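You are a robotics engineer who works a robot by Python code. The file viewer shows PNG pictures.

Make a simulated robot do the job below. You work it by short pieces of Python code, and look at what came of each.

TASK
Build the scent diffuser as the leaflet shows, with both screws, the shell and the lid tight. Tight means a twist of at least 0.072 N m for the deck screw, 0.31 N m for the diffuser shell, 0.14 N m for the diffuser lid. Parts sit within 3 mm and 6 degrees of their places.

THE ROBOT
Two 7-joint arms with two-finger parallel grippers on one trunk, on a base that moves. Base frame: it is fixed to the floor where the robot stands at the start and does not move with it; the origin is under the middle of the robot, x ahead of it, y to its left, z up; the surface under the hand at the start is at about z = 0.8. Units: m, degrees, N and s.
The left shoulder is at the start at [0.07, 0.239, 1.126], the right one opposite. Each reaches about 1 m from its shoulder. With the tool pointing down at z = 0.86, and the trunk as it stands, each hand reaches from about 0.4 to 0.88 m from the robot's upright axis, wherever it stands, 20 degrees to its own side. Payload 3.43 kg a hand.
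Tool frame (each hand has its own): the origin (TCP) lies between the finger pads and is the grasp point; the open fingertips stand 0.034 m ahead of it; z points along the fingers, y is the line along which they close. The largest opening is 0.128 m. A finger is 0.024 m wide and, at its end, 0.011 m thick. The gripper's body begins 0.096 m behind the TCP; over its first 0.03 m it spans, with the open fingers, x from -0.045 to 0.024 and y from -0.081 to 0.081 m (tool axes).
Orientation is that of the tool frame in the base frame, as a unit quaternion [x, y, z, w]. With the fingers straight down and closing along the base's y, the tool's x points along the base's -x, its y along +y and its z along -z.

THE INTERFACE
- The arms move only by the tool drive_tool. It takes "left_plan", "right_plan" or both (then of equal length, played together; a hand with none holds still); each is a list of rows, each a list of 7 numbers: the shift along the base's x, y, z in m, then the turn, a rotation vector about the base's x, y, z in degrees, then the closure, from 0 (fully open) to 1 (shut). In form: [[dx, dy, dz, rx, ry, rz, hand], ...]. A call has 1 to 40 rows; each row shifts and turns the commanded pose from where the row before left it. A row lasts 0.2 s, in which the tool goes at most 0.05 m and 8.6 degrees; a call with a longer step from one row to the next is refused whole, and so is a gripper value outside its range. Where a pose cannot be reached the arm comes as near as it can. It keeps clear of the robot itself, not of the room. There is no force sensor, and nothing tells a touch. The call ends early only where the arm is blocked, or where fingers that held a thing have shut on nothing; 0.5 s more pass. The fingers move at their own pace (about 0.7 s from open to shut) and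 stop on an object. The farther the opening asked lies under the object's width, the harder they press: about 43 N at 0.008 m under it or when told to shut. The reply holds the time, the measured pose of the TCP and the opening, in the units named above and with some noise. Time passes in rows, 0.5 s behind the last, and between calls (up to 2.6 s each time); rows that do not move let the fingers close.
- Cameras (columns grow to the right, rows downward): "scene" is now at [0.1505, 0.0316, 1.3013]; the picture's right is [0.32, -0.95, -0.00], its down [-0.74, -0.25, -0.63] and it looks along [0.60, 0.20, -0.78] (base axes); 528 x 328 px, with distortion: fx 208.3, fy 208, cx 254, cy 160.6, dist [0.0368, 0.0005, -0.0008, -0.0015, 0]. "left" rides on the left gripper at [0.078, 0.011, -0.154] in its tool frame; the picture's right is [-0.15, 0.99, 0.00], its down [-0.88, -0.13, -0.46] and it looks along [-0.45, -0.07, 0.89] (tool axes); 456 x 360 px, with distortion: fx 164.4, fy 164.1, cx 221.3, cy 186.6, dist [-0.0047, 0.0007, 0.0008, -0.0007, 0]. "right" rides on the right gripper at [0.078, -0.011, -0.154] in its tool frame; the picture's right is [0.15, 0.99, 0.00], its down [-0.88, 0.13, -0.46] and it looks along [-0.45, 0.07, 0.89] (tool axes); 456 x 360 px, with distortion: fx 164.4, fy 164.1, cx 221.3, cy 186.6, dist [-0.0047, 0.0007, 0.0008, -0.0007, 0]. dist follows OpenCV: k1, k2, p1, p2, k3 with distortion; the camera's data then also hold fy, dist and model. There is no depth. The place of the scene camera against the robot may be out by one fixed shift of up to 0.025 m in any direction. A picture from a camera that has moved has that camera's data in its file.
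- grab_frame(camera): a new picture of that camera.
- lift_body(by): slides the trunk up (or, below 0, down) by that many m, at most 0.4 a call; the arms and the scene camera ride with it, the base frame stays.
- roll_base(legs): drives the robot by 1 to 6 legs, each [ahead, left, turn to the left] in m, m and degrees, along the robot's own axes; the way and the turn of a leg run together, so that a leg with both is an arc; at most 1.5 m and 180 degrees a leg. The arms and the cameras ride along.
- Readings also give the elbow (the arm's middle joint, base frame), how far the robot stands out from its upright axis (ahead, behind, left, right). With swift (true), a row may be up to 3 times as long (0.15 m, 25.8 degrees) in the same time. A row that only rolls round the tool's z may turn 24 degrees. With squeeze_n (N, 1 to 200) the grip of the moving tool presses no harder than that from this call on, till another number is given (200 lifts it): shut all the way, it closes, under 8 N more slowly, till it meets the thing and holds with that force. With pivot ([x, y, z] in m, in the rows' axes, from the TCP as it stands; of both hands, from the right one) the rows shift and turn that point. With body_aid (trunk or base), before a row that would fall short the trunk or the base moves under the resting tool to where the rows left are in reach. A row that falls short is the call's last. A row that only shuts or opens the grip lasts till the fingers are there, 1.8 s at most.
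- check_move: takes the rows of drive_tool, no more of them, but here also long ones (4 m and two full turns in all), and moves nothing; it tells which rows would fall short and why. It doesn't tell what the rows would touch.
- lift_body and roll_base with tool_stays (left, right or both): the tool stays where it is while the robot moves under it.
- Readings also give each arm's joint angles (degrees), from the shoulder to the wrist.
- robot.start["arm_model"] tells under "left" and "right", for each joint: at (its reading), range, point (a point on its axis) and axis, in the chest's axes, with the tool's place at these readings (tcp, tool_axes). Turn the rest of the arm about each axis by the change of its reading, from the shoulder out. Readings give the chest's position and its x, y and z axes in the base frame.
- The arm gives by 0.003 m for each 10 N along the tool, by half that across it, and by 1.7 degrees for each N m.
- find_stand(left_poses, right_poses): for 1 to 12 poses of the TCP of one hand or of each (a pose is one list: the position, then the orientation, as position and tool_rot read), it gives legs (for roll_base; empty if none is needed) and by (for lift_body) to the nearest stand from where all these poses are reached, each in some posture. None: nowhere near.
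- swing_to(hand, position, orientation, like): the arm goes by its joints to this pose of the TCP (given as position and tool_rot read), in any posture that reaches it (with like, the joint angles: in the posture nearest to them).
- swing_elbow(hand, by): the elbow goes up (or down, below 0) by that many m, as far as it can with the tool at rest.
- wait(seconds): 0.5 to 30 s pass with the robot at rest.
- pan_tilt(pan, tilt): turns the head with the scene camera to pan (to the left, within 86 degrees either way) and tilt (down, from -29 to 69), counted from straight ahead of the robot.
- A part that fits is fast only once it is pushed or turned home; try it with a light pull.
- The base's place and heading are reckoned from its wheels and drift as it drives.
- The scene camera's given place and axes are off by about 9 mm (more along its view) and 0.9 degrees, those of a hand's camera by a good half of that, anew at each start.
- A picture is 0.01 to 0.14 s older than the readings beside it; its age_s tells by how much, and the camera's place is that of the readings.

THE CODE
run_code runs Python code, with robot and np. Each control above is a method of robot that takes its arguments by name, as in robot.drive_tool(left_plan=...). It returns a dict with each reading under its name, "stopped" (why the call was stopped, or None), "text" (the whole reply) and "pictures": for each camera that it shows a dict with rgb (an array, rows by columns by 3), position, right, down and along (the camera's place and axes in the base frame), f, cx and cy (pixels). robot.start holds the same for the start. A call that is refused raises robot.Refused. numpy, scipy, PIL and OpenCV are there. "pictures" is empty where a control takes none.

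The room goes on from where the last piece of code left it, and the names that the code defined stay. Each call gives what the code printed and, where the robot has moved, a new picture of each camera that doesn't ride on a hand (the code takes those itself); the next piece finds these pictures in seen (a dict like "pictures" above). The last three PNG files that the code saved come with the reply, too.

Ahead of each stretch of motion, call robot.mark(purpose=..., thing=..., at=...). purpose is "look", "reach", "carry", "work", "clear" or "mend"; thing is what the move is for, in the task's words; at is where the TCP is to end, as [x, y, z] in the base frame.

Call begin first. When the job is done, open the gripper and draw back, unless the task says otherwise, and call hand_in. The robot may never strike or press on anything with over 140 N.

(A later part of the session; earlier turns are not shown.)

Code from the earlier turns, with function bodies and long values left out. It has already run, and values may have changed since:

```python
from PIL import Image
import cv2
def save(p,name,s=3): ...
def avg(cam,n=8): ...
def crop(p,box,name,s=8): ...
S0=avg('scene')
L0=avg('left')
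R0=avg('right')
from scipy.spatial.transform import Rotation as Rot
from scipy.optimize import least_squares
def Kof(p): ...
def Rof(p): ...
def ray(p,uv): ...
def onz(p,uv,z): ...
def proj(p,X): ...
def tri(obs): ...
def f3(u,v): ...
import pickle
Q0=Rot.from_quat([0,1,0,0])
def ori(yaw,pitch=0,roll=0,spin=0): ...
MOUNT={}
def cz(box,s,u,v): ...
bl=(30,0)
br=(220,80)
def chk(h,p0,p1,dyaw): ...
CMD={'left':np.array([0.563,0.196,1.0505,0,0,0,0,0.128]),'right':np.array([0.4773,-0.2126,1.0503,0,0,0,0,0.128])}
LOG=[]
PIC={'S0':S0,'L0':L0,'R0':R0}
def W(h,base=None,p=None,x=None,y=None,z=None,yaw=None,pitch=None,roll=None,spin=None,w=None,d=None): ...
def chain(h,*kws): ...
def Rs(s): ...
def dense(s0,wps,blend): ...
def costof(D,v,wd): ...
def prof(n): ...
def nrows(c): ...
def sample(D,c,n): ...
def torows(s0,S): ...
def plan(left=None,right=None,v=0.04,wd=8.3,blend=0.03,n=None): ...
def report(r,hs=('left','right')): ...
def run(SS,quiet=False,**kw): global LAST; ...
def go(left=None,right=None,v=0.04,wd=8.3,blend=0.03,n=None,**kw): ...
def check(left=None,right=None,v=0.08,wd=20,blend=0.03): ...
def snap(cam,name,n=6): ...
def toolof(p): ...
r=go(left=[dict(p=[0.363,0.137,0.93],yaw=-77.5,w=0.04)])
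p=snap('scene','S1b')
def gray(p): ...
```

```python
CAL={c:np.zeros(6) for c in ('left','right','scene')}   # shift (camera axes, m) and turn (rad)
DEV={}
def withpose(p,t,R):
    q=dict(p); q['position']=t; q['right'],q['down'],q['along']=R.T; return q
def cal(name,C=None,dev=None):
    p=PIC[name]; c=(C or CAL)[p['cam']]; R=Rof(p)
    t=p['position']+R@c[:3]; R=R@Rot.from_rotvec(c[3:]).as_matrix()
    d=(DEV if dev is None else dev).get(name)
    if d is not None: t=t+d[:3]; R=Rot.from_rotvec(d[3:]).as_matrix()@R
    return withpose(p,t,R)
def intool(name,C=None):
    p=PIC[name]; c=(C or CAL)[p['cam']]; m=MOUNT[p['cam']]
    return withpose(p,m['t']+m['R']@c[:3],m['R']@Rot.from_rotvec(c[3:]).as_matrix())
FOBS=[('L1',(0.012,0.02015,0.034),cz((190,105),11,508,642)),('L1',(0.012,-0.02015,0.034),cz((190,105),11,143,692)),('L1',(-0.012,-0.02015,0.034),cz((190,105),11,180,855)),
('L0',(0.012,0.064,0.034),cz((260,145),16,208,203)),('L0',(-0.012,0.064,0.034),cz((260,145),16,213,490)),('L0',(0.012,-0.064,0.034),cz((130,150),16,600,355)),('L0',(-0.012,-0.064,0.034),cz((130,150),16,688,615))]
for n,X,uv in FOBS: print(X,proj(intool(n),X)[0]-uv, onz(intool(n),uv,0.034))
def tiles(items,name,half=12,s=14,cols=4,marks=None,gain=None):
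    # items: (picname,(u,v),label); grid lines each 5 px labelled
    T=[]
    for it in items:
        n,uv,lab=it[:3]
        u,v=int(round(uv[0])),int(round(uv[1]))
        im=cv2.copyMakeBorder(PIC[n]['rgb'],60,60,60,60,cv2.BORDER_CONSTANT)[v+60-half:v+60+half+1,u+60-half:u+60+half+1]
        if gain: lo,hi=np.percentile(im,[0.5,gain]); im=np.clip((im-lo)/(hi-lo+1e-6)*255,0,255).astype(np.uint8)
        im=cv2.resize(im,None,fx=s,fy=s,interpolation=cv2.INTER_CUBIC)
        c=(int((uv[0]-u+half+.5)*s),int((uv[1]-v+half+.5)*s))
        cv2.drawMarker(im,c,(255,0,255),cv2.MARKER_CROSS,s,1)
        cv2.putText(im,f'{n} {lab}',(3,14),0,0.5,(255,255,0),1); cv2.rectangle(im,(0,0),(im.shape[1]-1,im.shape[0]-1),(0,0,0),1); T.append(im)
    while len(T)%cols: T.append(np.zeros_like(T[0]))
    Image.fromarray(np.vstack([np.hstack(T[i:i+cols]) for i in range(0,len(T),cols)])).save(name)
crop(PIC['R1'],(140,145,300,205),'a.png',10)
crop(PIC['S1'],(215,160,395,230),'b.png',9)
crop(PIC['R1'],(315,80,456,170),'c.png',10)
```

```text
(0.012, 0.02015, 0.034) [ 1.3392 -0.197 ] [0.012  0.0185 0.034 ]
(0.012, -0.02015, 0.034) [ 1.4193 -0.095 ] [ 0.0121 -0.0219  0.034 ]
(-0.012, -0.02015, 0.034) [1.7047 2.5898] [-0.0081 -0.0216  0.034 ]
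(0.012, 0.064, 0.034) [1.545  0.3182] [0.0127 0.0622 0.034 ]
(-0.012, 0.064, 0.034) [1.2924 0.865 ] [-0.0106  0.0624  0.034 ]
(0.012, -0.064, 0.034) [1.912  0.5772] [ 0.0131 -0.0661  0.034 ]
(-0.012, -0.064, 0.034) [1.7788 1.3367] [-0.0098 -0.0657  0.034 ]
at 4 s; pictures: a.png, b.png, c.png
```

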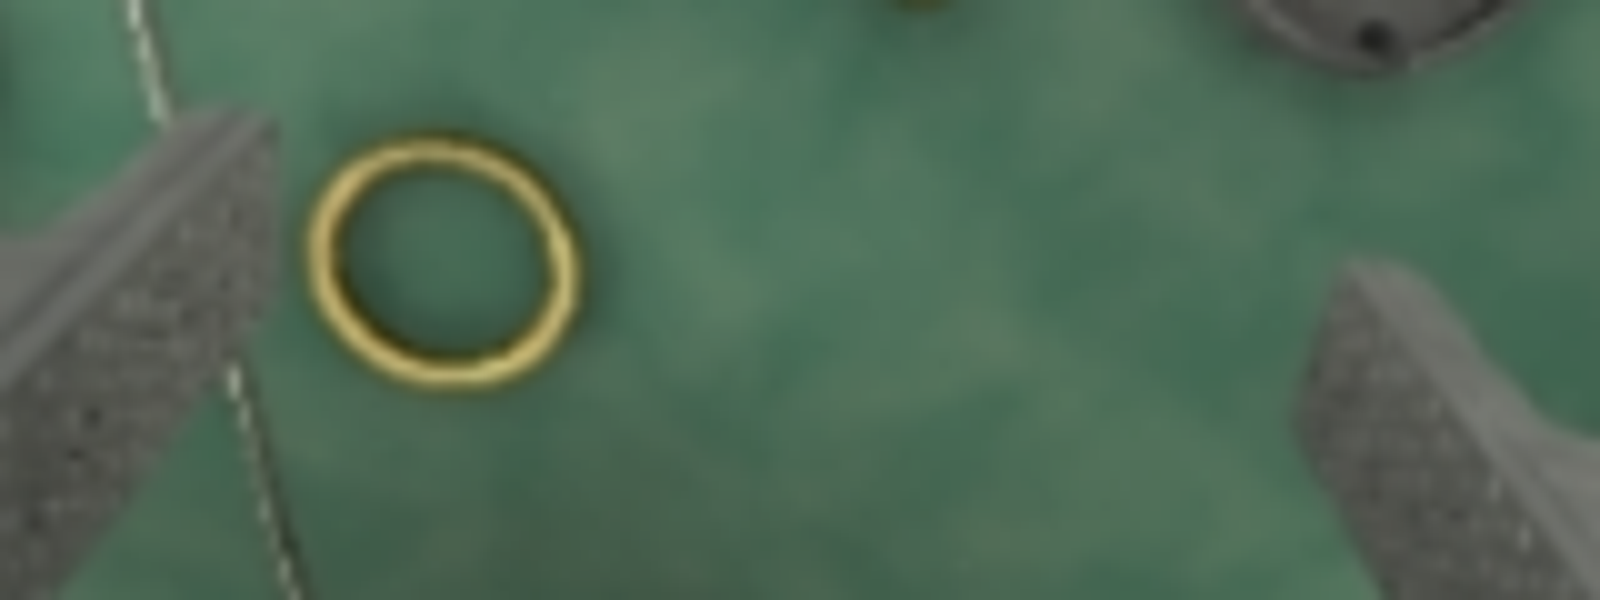

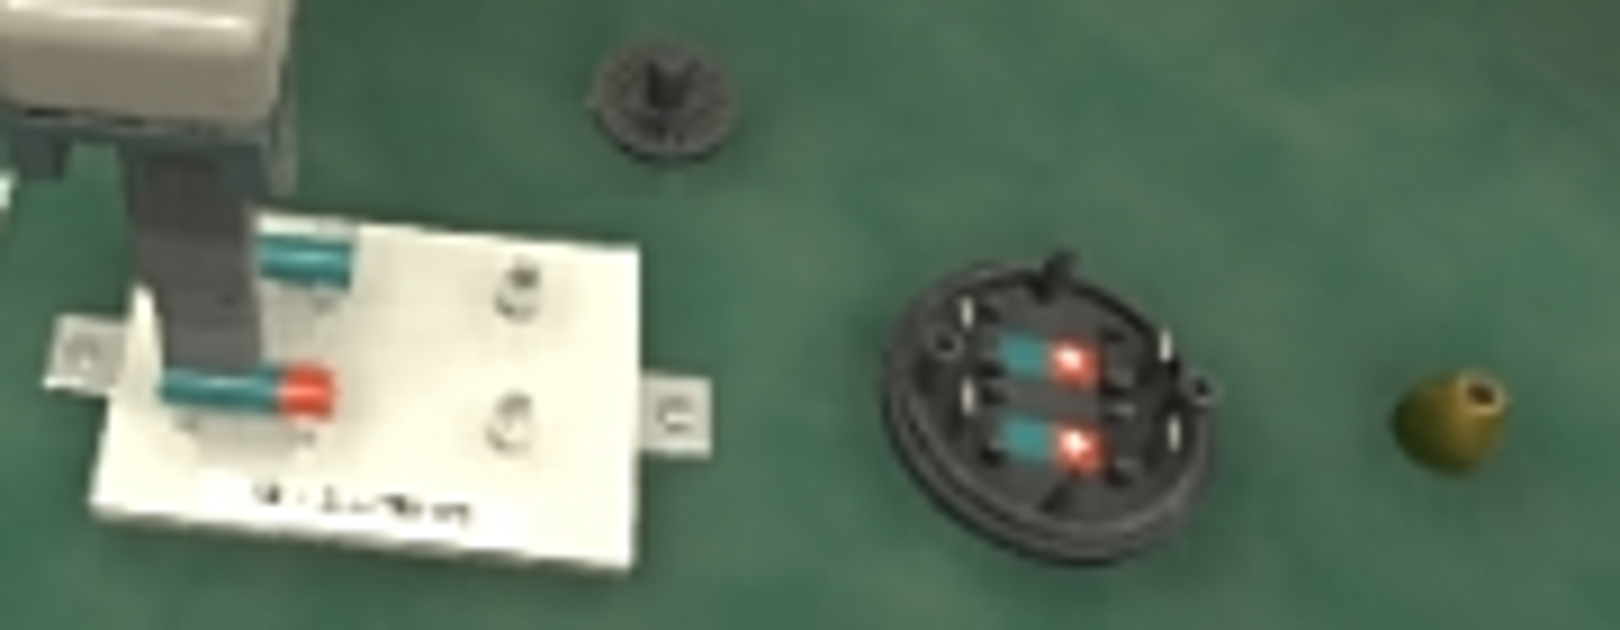

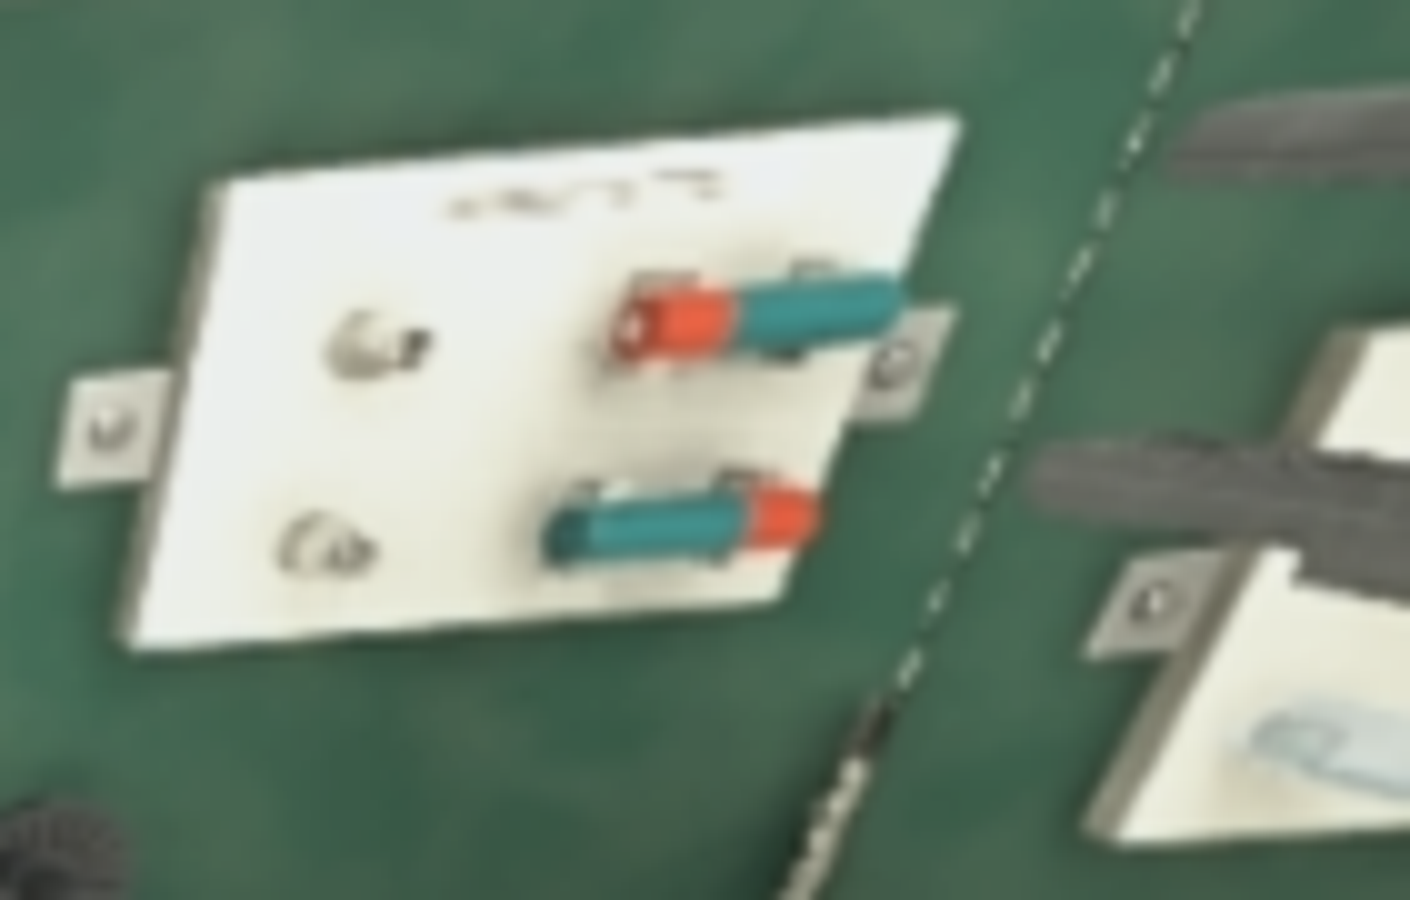

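```python
OBS={}
def add(pic,box,s,**pts):
    for k,(u,v) in pts.items(): OBS.setdefault(k,{})[pic]=np.array(cz(box,s,u,v))
add('L0',(30,0),7,c1=(592,318),c2=(1088,40),c3=(1247,487),c4=(802,700),scrN=(748,388),scrF=(838,570),postL=(456,695),postR=(261,772),plusN=(366,697),plusF=(419,790),noz=(101,897),
    tR1=(624,512),tR2=(672,598),tL1=(1231,196),tL2=(1268,297),grT=(866,914))
add('R0',(220,80),7,postL=(545,383),postR=(329,384),plusN=(401,331),plusF=(389,415),noz=(87,430),grT=(722,642))
add('R1',(315,80),10,c1=(226,183),c2=(963,114),c3=(780,598),c4=(130,652),scrN=(413,347),scrF=(358,551),tR1=(72,374),tR2=(55,489),tL1=(960,305),tL2=(912,418),sT1=(1132,556),sT2=(1084,659),s4=(1116,846))
add('L1',(190,105),11,c2=(103,324),c3=(782,215),c1=(275,1148),tL1=(333,123),tL2=(498,92),tR1=(488,1197),scrN=(440,1003),grT=(1192,1123))
add('S1',(215,160),9,c2=(92,510),c1=(633,563),c4=(639,248),tR1=(710,456),tR2=(710,379),tL1=(43,386),tL2=(61,314),postL=(945,346),postR=(1201,388),plusN=(1077,443),plusF=(1071,358),noz=(1481,393),scrF=(523,272),scrN=(517,405))
add('L0',(220,0),6,sT1=(179,298),sT2=(201,381),s4=(304,510),s1=(210,63),yr=(362,757),lidT=(212,1205),fa=(852,896))
add('L1',(0,0),3,sT1=(768,173),sT2=(820,164),s4=(942,73),s1=(658,129))
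add('L0',(0,0),3,pad=(268,634),ring=(110,514),lfL=(679,536))
add('R0',(0,0),3,pad=(626,650),ring=(553,513),lfL=(1032,658),lfR=(624,683),yr=(1237,582))
add('S0',(210,110),7,pad=(1228,250),ring=(1466,549),lfL=(336,127),lfR=(1216,194))
add('S0',(60,10),7,yr=(1031,901),fa=(776,682),s4=(982,1052),s1=(901,1293))
add('L1',(0,0),3,lfL=(1218,402))
FOBS+=[('R1',(0.012,-0.064,0.034),cz((140,145),10,277,110)),('R1',(-0.012,-0.064,0.034),cz((140,145),10,277,290)),('R1',(0.012,0.064,0.034),cz((140,145),10,1346,258)),('R1',(-0.012,0.064,0.034),cz((140,145),10,1291,418))]
LEVEL=[['c1','c2','c3','c4','s1','s4'],['tR1','tR2','tL1','tL2','sT1','sT2'],['postL','postR'],['plusN','plusF'],['lfL','lfR']]
PT={}
def BA(sig=0.35,sp=0.0004,sr=0.05,verbose=True,sigf=0.4):
    names=[k for k in OBS if len(OBS[k])>=2]; pics=sorted({p for k in names for p in OBS[k]}); cams=list(CAL)
    X0=np.array([tri([(cal(p),uv) for p,uv in OBS[k].items()])[0] for k in names])
    idx={p:[i for i,k in enumerate(names) if p in OBS[k]] for p in pics}; UV={p:np.array([OBS[names[i]][p] for i in idx[p]]) for p in pics}
    def un(x): return {c:x[6*i:6*i+6] for i,c in enumerate(cams)},{p:x[19+6*i:25+6*i] for i,p in enumerate(pics)},x[19+6*len(pics):].reshape(-1,3)
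    def res(x):
        C,D,X=un(x); r=[]
        for p in pics: r.append((proj(cal(p,C,D),X[idx[p]])-UV[p]).ravel()/sig); r.append(D[p][:3]/sp); r.append(D[p][3:]/np.radians(sr))
        for c in cams: k=2.5 if c=='scene' else 1; r.append(C[c][:3]/(0.003*k)); r.append(C[c][3:]/np.radians(0.35*k))
        for n,Xf,uv in FOBS: r.append((proj(intool(n,C),np.array(Xf)*[1+x[18],1,1])[0]-uv)/[sigf,sigf*1.7])
        for g in LEVEL:
            z=np.array([X[names.index(k),2] for k in g if k in names]); r.append((z-z.mean())/0.0002)
        return np.concatenate(r)
    x0=np.r_[np.concatenate([CAL[c] for c in cams]),0,np.zeros(6*len(pics)),X0.ravel()]
    s=least_squares(res,x0,loss='soft_l1',f_scale=2,x_scale=0.001); C,D,X=un(s.x)
    CAL.update(C); DEV.update(D); PT.update(dict(zip(names,X)))
    sd=np.sqrt(np.diag(np.linalg.pinv(s.jac.T@s.jac)))
    for i,c in enumerate(cams): print(c,np.round(C[c][:3]*1e3,1),np.round(np.degrees(C[c][3:]),2),'+-',np.round(sd[6*i:6*i+3]*1e3,1),np.round(np.degrees(sd[6*i+3:6*i+6]),2))
    for p in pics:
        e=proj(cal(p),X[idx[p]])-UV[p]; n=np.linalg.norm(e,axis=1)
        print(p,'rms %.2f'%np.sqrt((e**2).mean()),np.round(D[p][:3]*1e3,1),np.round(np.degrees(D[p][3:]),2),[(names[idx[p][i]],round(n[i],1)) for i in np.where(n>0.9)[0]])
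    if verbose:
        for k in names: print(k,PT[k])
    print('finger',[tuple(np.round(proj(intool(n),np.array(Xf)*[1+s.x[18],1,1])[0]-uv,1).tolist()) for n,Xf,uv in FOBS],s.x[18])
BA()
```

```text
left [2.3 1.3 0.3] [ 0.18 -0.06 -0.37] +- [0.6 0.7 0.7] [0.14 0.14 0.11]
right [1.  1.5 2.7] [-0.42 -0.16  0.15] +- [0.5 0.8 0.7] [0.19 0.12 0.12]
scene [ 2.1  7.2 -5.7] [-0.38 -0.38 -0.66] +- [2.4 3.2 1.2] [0.3  0.22 0.14]
L0 rms 0.19 [-0.3 -0.  -0. ] [-0.01  0.04 -0.03] []
L1 rms 0.19 [0.4 0.1 0. ] [-0.01 -0.02  0.05] []
R0 rms 0.17 [-0.  -0.1  0.1] [ 0. -0. -0.] []
R1 rms 0.22 [-0.   0.  -0.1] [-0.01 -0.   -0.  ] []
S0 rms 0.26 [-0.1  0.1 -0. ] [ 0.02  0.01 -0.  ] []
S1 rms 0.15 [ 0.  -0.1  0. ] [-0.02 -0.01  0.01] []
c1 [0.3578 0.0202 0.8065]
c2 [0.3235 0.1666 0.8065]
c3 [0.4209 0.1895 0.8065]
c4 [0.4552 0.0434 0.8065]
scrN [0.3833 0.063  0.8232]
scrF [0.4255 0.0727 0.8229]
postL [ 0.4404 -0.0469  0.8265]
postR [ 0.4509 -0.1149  0.8265]
plusN [ 0.4342 -0.0893  0.8054]
plusF [ 0.4611 -0.0855  0.8054]
noz [ 0.4767 -0.1879  0.8238]
tR1 [0.3991 0.0073 0.7998]
tR2 [0.4225 0.0127 0.7999]
tL1 [0.3558 0.1966 0.7999]
tL2 [0.3787 0.2023 0.7999]
grT [0.5169 0.0492 0.8212]
sT1 [0.3997 0.2751 0.7998]
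sT2 [0.4231 0.2805 0.7998]
s4 [0.4657 0.3134 0.8065]
s1 [0.3478 0.2858 0.8065]
yr [0.5494 0.3326 0.8096]
fa [0.6177 0.501  0.8442]
pad [ 0.7094 -0.2171  0.8084]
ring [ 0.5733 -0.2961  0.8048]
lfL [0.6644 0.194  0.8021]
lfR [ 0.7553 -0.2154  0.8021]
finger [(-0.2, -0.2), (-0.1, -0.3), (-0.1, 1.5), (-0.0, 0.6), (-0.3, 0.1), (0.4, 0.2), (-0.1, 0.0), (0.1, 0.1), (0.2, -0.2), (-0.3, 0.0), (0.2, 0.3)] -0.06007529589081148
at 4 s; pictures: none, as the robot has not moved
```

```python
from scipy.spatial import ConvexHull
from scipy.ndimage import map_coordinates, gaussian_filter, gaussian_filter1d
def unit(v): v=np.array(v,float); return v/np.linalg.norm(v)
def dirv(a): return np.array([np.cos(np.radians(a)),np.sin(np.radians(a)),0])
Z=np.array([0,0,1.])
def circ(c,r,ax=Z,n=48,a0=0,a1=360):
    ax=unit(ax); u=np.array([1.,0,0]) if abs(ax[2])>0.7 else Z; u=unit(u-ax*(u@ax)); v=np.cross(ax,u)
    t=np.radians(np.linspace(a0,a1,n,endpoint=(a1-a0)<360)); return np.array(c)+r*(np.outer(np.cos(t),u)+np.outer(np.sin(t),v))
def hull(p,X):
    U=proj(p,X); H=ConvexHull(U); return U[H.vertices],H.equations
def hdist(p,X,E):
    eq=hull(p,X)[1]; return (E@eq[:,:2].T+eq[:,2]).max(1)
def resamp(U,step=1.0,closed=True):
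    V=np.vstack([U,U[:1]]) if closed else U; s=np.r_[0,np.cumsum(np.linalg.norm(np.diff(V,axis=0),axis=1))]
    t=np.arange(0,s[-1],step); f=lambda t:np.stack([np.interp(t,s,V[:,0]),np.interp(t,s,V[:,1])],1)
    T=f(t+.4)-f(t-.4); T/=np.linalg.norm(T,axis=1)[:,None]+1e-12
    return f(t),np.stack([T[:,1],-T[:,0]],1)
def edges(img,U,N,rng=2.5,thr=6,pol=0):
    img=img.astype(float); img=img[...,None] if img.ndim==2 else img
    t=np.arange(-rng-1,rng+1.01,0.1); Q=U[:,None,:]+t[None,:,None]*N[:,None,:]
    V=np.stack([map_coordinates(img[...,c],[Q[...,1],Q[...,0]],order=1,mode='nearest') for c in range(img.shape[2])],-1)
    G=gaussian_filter1d(V,5,axis=1,order=1)*10; g=np.linalg.norm(G,axis=2) if pol==0 else pol*G.sum(2)
    g[:,:10]=0; g[:,-10:]=0; i=g.argmax(1); ok=(g.max(1)>thr)&(i>10)&(i<len(t)-11)
    E=U+t[i][:,None]*N; ok&=(E[:,0]>1)&(E[:,1]>1)&(E[:,0]<img.shape[1]-2)&(E[:,1]<img.shape[0]-2)
    return E[ok]
def fithull(shapes,x0,prior=None,rng=2.5,thr=6,iters=3,quiet=False):
    # shapes: list of dict(p=cam,f=x->points,img=optional,keep=optional fn(U,N)->mask,pol)
    x=np.array(x0,float)
    for it in range(iters):
        EE=[]
        for s in shapes:
            U,N=resamp(hull(s['p'],s['f'](x))[0])
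            if s.get('keep'): m=s['keep'](U,N); U,N=U[m],N[m]
            EE.append(edges(s.get('img',s['p']['rgb']),U,N,s.get('rng',rng) if it==0 else min(1.5,s.get('rng',rng)),s.get('thr',thr),s.get('pol',0)))
        def res(x):
            r=[hdist(s['p'],s['f'](x),E)/0.3 for s,E in zip(shapes,EE) if len(E)]
            if prior is not None: r.append((x-x0)/np.array(prior)*3)
            return np.concatenate(r)
        o=least_squares(res,x,loss='soft_l1',x_scale=np.array(prior) if prior is not None else 1.0,diff_step=None); x=o.x
    for s,E in zip(shapes,EE): s['E']=E; s['H']=hull(s['p'],s['f'](x))[0]
    if not quiet: print('fit',x,'mad px',[round(float(np.median(np.abs(hdist(s['p'],s['f'](x),s['E'])))),2) if len(s['E']) else None for s in shapes],[len(E) for E in EE])
    return x
def view(p,c,half=25,size=640,curves=(),dots=(),gain=None,lab='',gam=1):
    hx,hy=(half,half) if np.isscalar(half) else half
    u,v=int(round(c[0])),int(round(c[1])); s=max(1,size//(2*hx)); B=300
    im=cv2.copyMakeBorder(p['rgb'],B,B,B,B,cv2.BORDER_CONSTANT)[v+B-hy:v+B+hy,u+B-hx:u+B+hx].astype(np.float32)
    if gain: im=(im-gain[0])/(gain[1]-gain[0])*255
    im=np.clip(cv2.resize(im,None,fx=s,fy=s,interpolation=cv2.INTER_CUBIC),0,255); im=(255*(im/255)**gam).astype(np.uint8)
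    f=lambda U:np.round((np.atleast_2d(U)-[u-hx,v-hy]+.5)*s-.5).astype(np.int32)
    cols=[(255,0,255),(0,255,255),(255,255,0),(255,80,0)]
    for i,U in enumerate(curves): cv2.polylines(im,[f(U)],True,cols[i%4],1,cv2.LINE_AA)
    for U in dots:
        if len(U):
            for q in f(U): cv2.circle(im,tuple(int(a) for a in q),2,(255,255,0),-1)
    cv2.putText(im,f'{lab} box({u-hx},{v-hy}) s{s}',(3,14),0,0.5,(255,255,0),1)
    return im
def sheet(ims,name,cols=3):
    h=max(i.shape[0] for i in ims); w=max(i.shape[1] for i in ims); cols=min(cols,len(ims))
    T=[cv2.copyMakeBorder(i,0,h-i.shape[0],0,w-i.shape[1],cv2.BORDER_CONSTANT) for i in ims]
    while len(T)%cols: T.append(np.zeros_like(T[0]))
    Image.fromarray(np.vstack([np.hstack(T[i:i+cols]) for i in range(0,len(T),cols)])).save(name)
def showfit(shapes,size=420,**kw):
    G={}
    for s in shapes: G.setdefault(id(s['p']['rgb']),[]).append(s)
    out=[]
    for g in G.values():
        A=np.vstack([s['H'] for s in g]); out.append(view(g[0]['p'],(A.max(0)+A.min(0))/2,int(np.ptp(A,axis=0).max()/2+6),size,[s['H'] for s in g],[s['E'] for s in g],**kw))
    return out
def cellpts(x):
    a=dirv(x[3]); return np.vstack([circ(x[:3]+a*x[5]/2,x[4],a),circ(x[:3]-a*x[5]/2,x[4],a)])
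ims=[]; CELL={}
for k,x0 in (('N',[0.3665,0.137,0.821,103.2,0.0072,0.049]),('F',[0.4085,0.1465,0.821,103.2,0.0072,0.049])):
    sh=[dict(p=cal(n),f=cellpts) for n in ('L0','L1','R1','S0')]
    CELL[k]=fithull(sh,x0,[.01,.01,.01,5,.002,.005],thr=15); ims+=showfit(sh,330)
sheet(ims,'a.png',4)
```

```text
fit [  0.3666   0.1363   0.8182 103.0657   0.0071   0.0481] mad px [0.15, 0.12, 0.27, 0.11] [74, 58, 56, 50]
fit [  0.4088   0.1448   0.8186 102.6521   0.0069   0.0482] mad px [0.19, 0.2, 0.2, 0.11] [65, 70, 57, 47]
at 4 s; pictures: a.png
```

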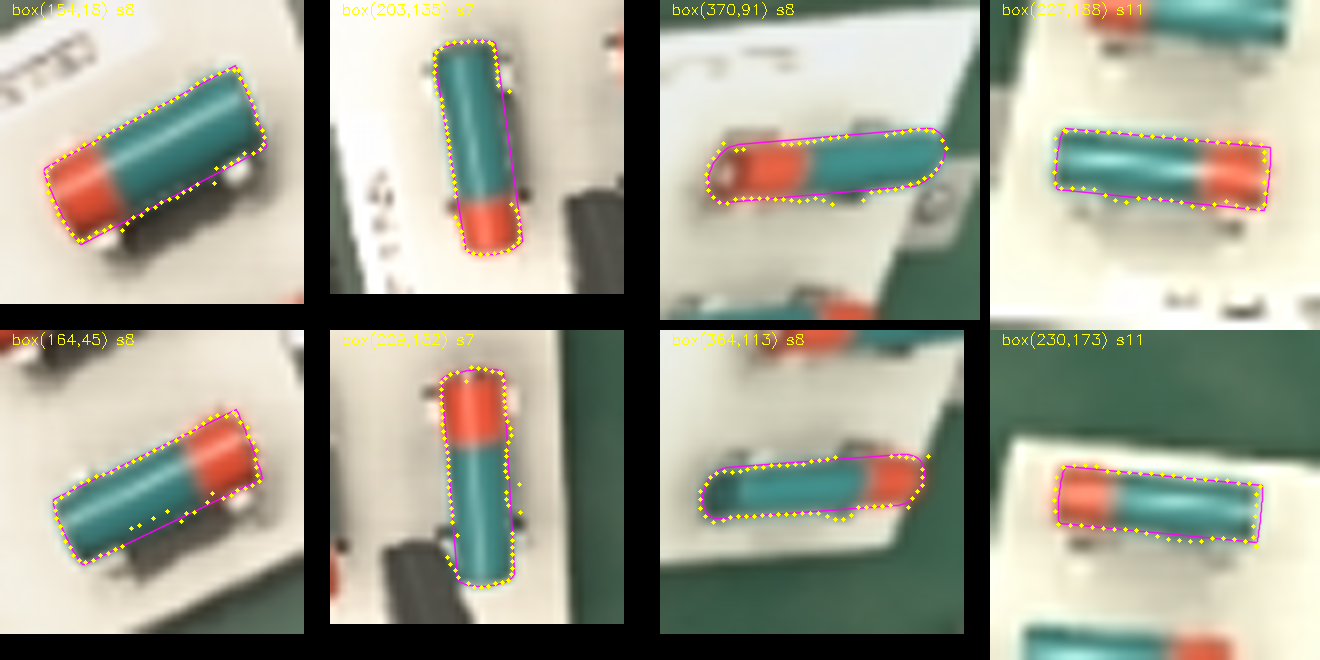

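```python
ZT=0.7977
def cyl(c,r,z0,z1): return np.vstack([circ([c[0],c[1],z0],r),circ([c[0],c[1],z1],r)])
def green(p):
    a=p['rgb'].astype(float); return (a[...,1]-a[...,0])/(a[...,1]+a[...,0]+10)*300
sh=[dict(p=cal(n),f=lambda x:cyl(x,x[2],ZT,ZT+x[3]),img=green(PIC[n]),pol=1) for n in ('L0','R1','S1')]
x=fithull(sh,[0.4456,-0.081,0.046,0.006],[.01,.01,.01,.01])
sheet(showfit(sh,500,gain=(20,170)),'a.png')
BC=np.array([0.4456,-0.081,ZT])
def tipz(s): return Rs(s).as_matrix()[:,2]
for az,a in ((75,65),(85,65),(60,65)):
    s=W('right',yaw=az-180,pitch=a,w=0.115); s[:3]=BC+dirv(az)*0.012+[0,0,0.0135]-tipz(s)*0.034
    print(s); check(right=[W('right',s,d=[-0.005,-0.02,0.04]),s])
```

```text
fit [ 0.4457 -0.0811  0.0452  0.0102] mad px [0.4, 0.2, 0.3] [141, 125, 111]
[   0.4407   -0.0992    0.8256 -105.       65.        0.        0.        0.115 ]
every row is in reach
[  0.444   -0.0997   0.8256 -95.      65.       0.       0.       0.115 ]
every row is in reach
[   0.4362   -0.0973    0.8256 -120.       65.        0.        0.        0.115 ]
every row is in reach
at 4 s; pictures: scene, a.png
```

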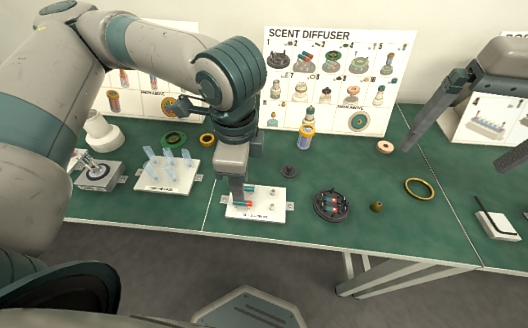

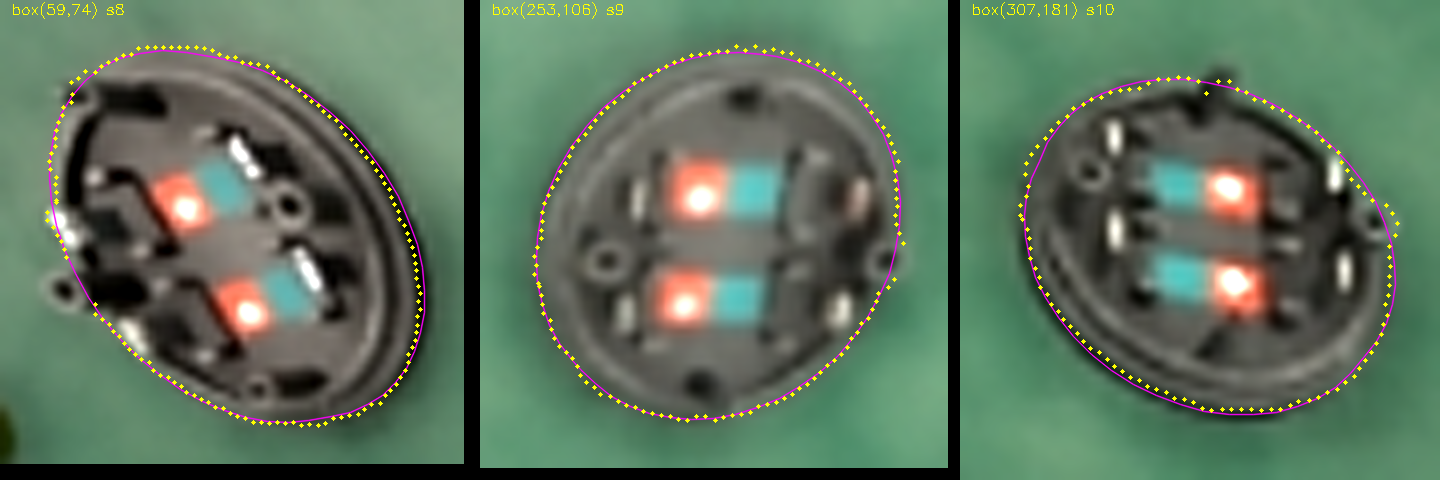

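```python
az=80
HB=W('right',yaw=az-180,pitch=65,w=0.112); HB[:3]=BC+dirv(az)*0.007+[0,0,0.0118]-tipz(HB)*0.034
robot.mark(purpose='reach',thing='diffuser base',at=HB[:3].tolist())
r=go(right=[W('right',HB,d=[-0.003,-0.017,0.03])])
p=snap('right','R2',10); save(p,'a.png')
p=cal('R2'); sheet([view(p,proj(p,BC+[0,0,0.012])[0],45,1260,gain=(10,170))],'b.png')
print(proj(p,[PT[k] for k in ('postL','postR','plusN','plusF')]))
```

```text
right t 8.2 pos [0.4371, -0.1207, 0.856] err mm [-1.4  0.8  2.1] deg [-0.09  0.12  0.16] w 0.1138 j [57.1, 67.3, -83.1, 132.2, -77.6, 20.9, -41.8]
R2 tool [ 0.436  -0.1231  0.8552] vs cmd mm [-2.4 -1.7  1.3] [-0.02  0.21  0.07]
[[215.2643 154.9942]
 [228.7192 193.2524]
 [212.1016 187.0341]
 [230.5247 184.6511]]
at 8 s; pictures: scene, a.png, b.png
```

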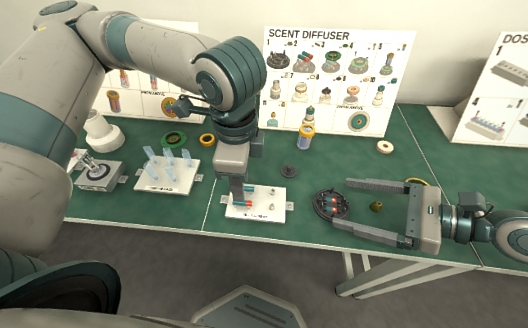

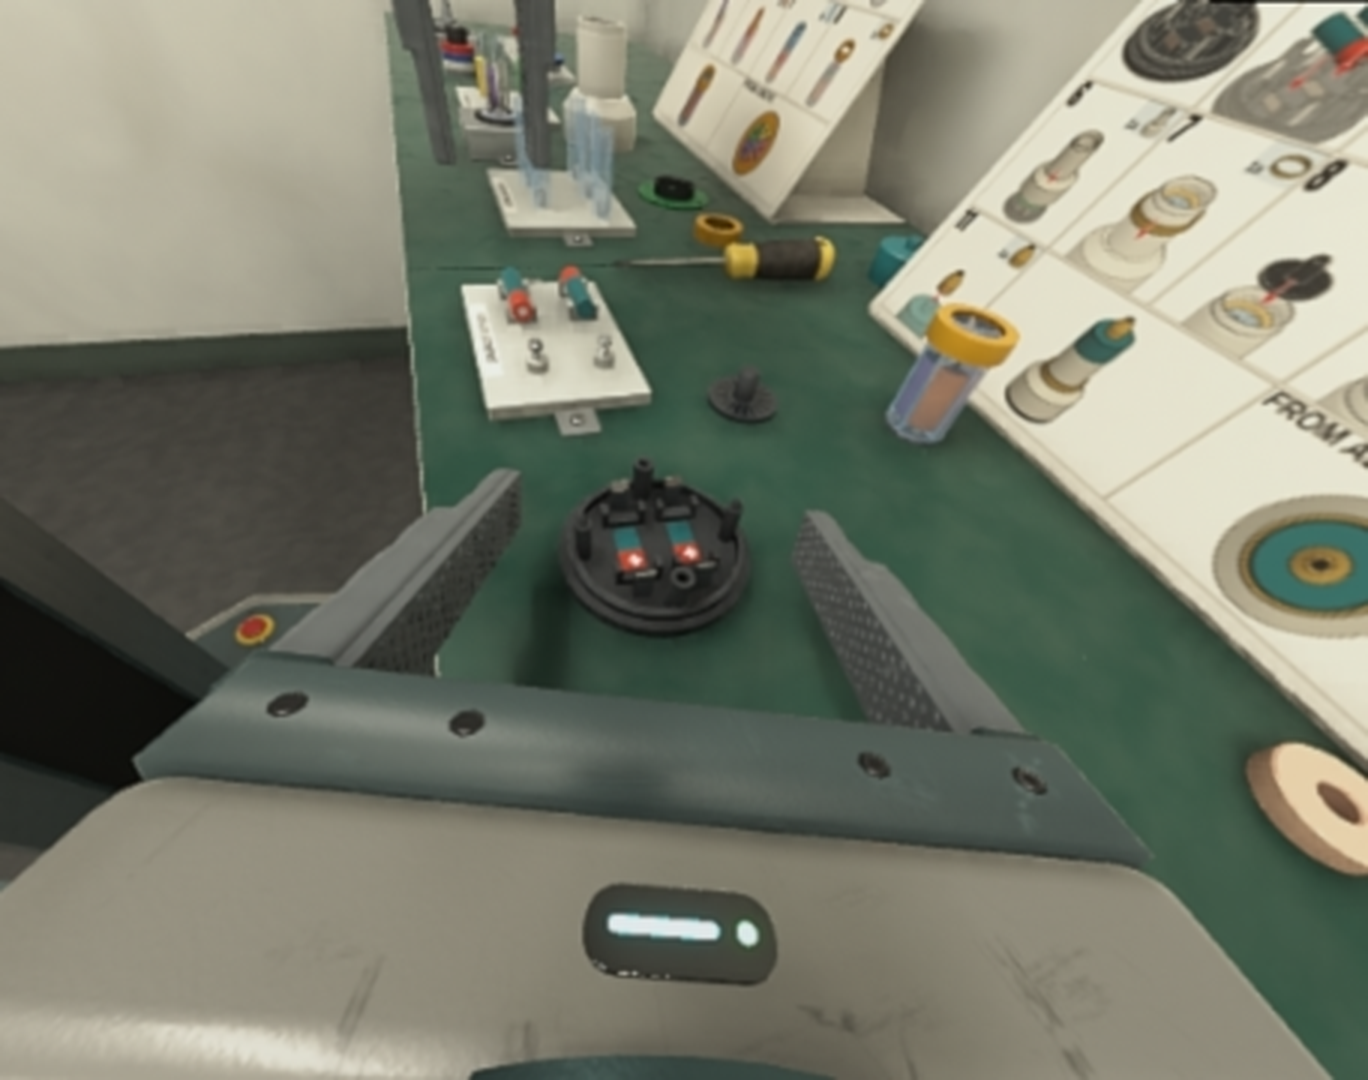

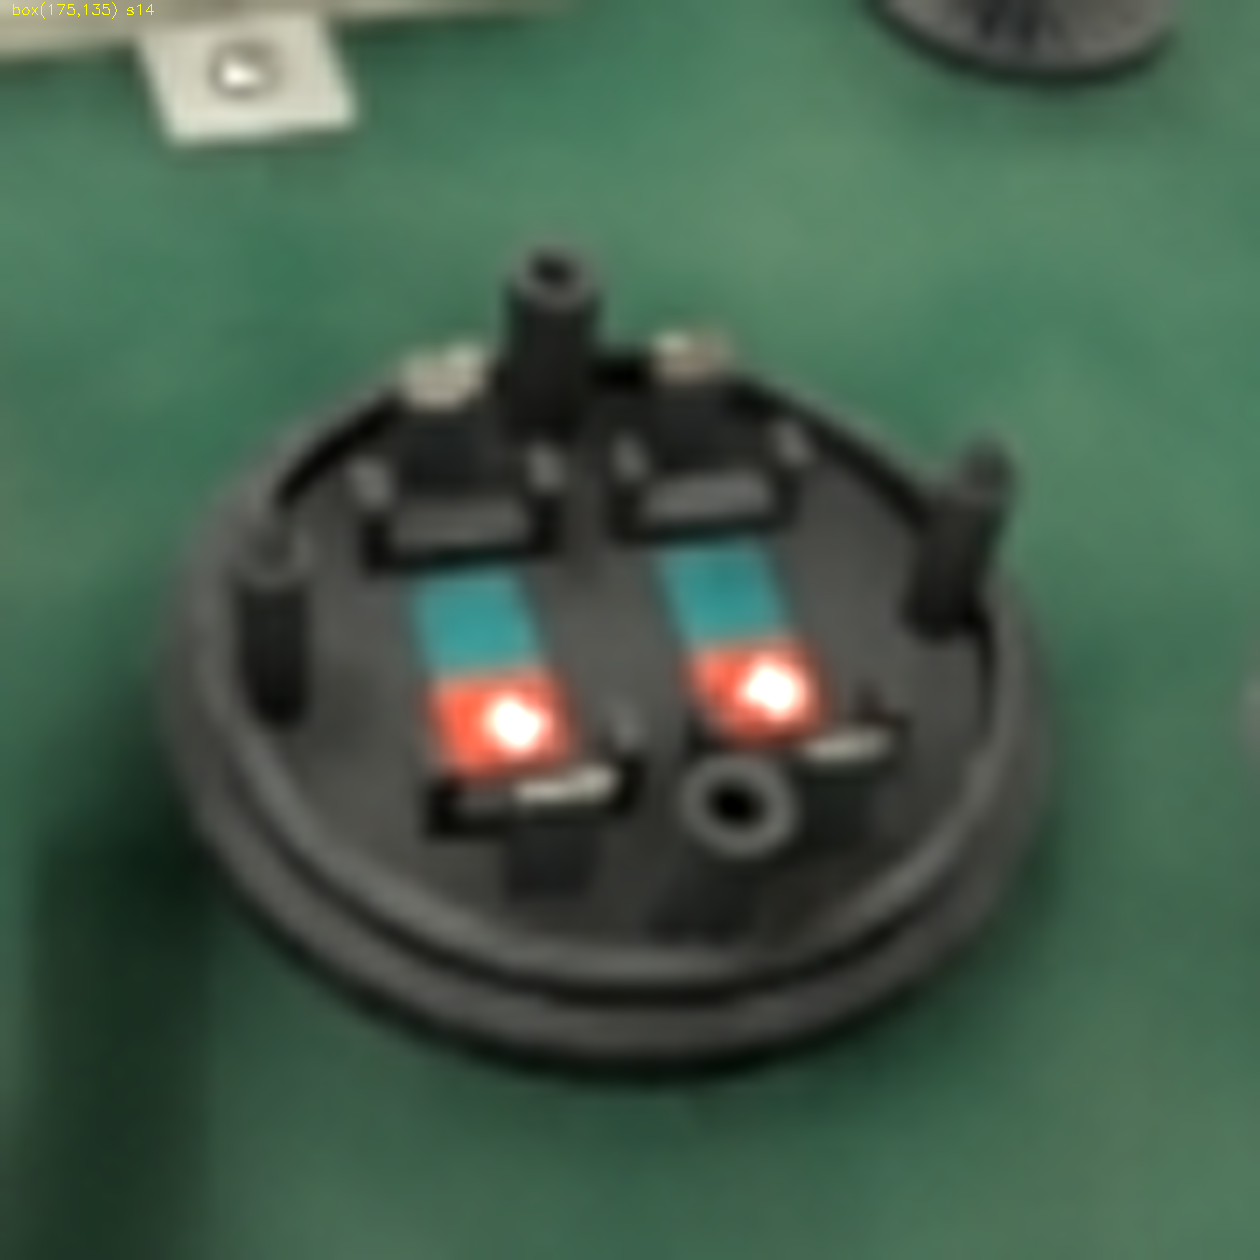

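```python
crop(PIC['R2'],(130,40,300,160),'a.png',9)
crop(PIC['R2'],(285,0,456,160),'b.png',8)
crop(PIC['R2'],(140,145,300,205),'c.png',10)
```

```text
at 8 s; pictures: a.png, b.png, c.png
```

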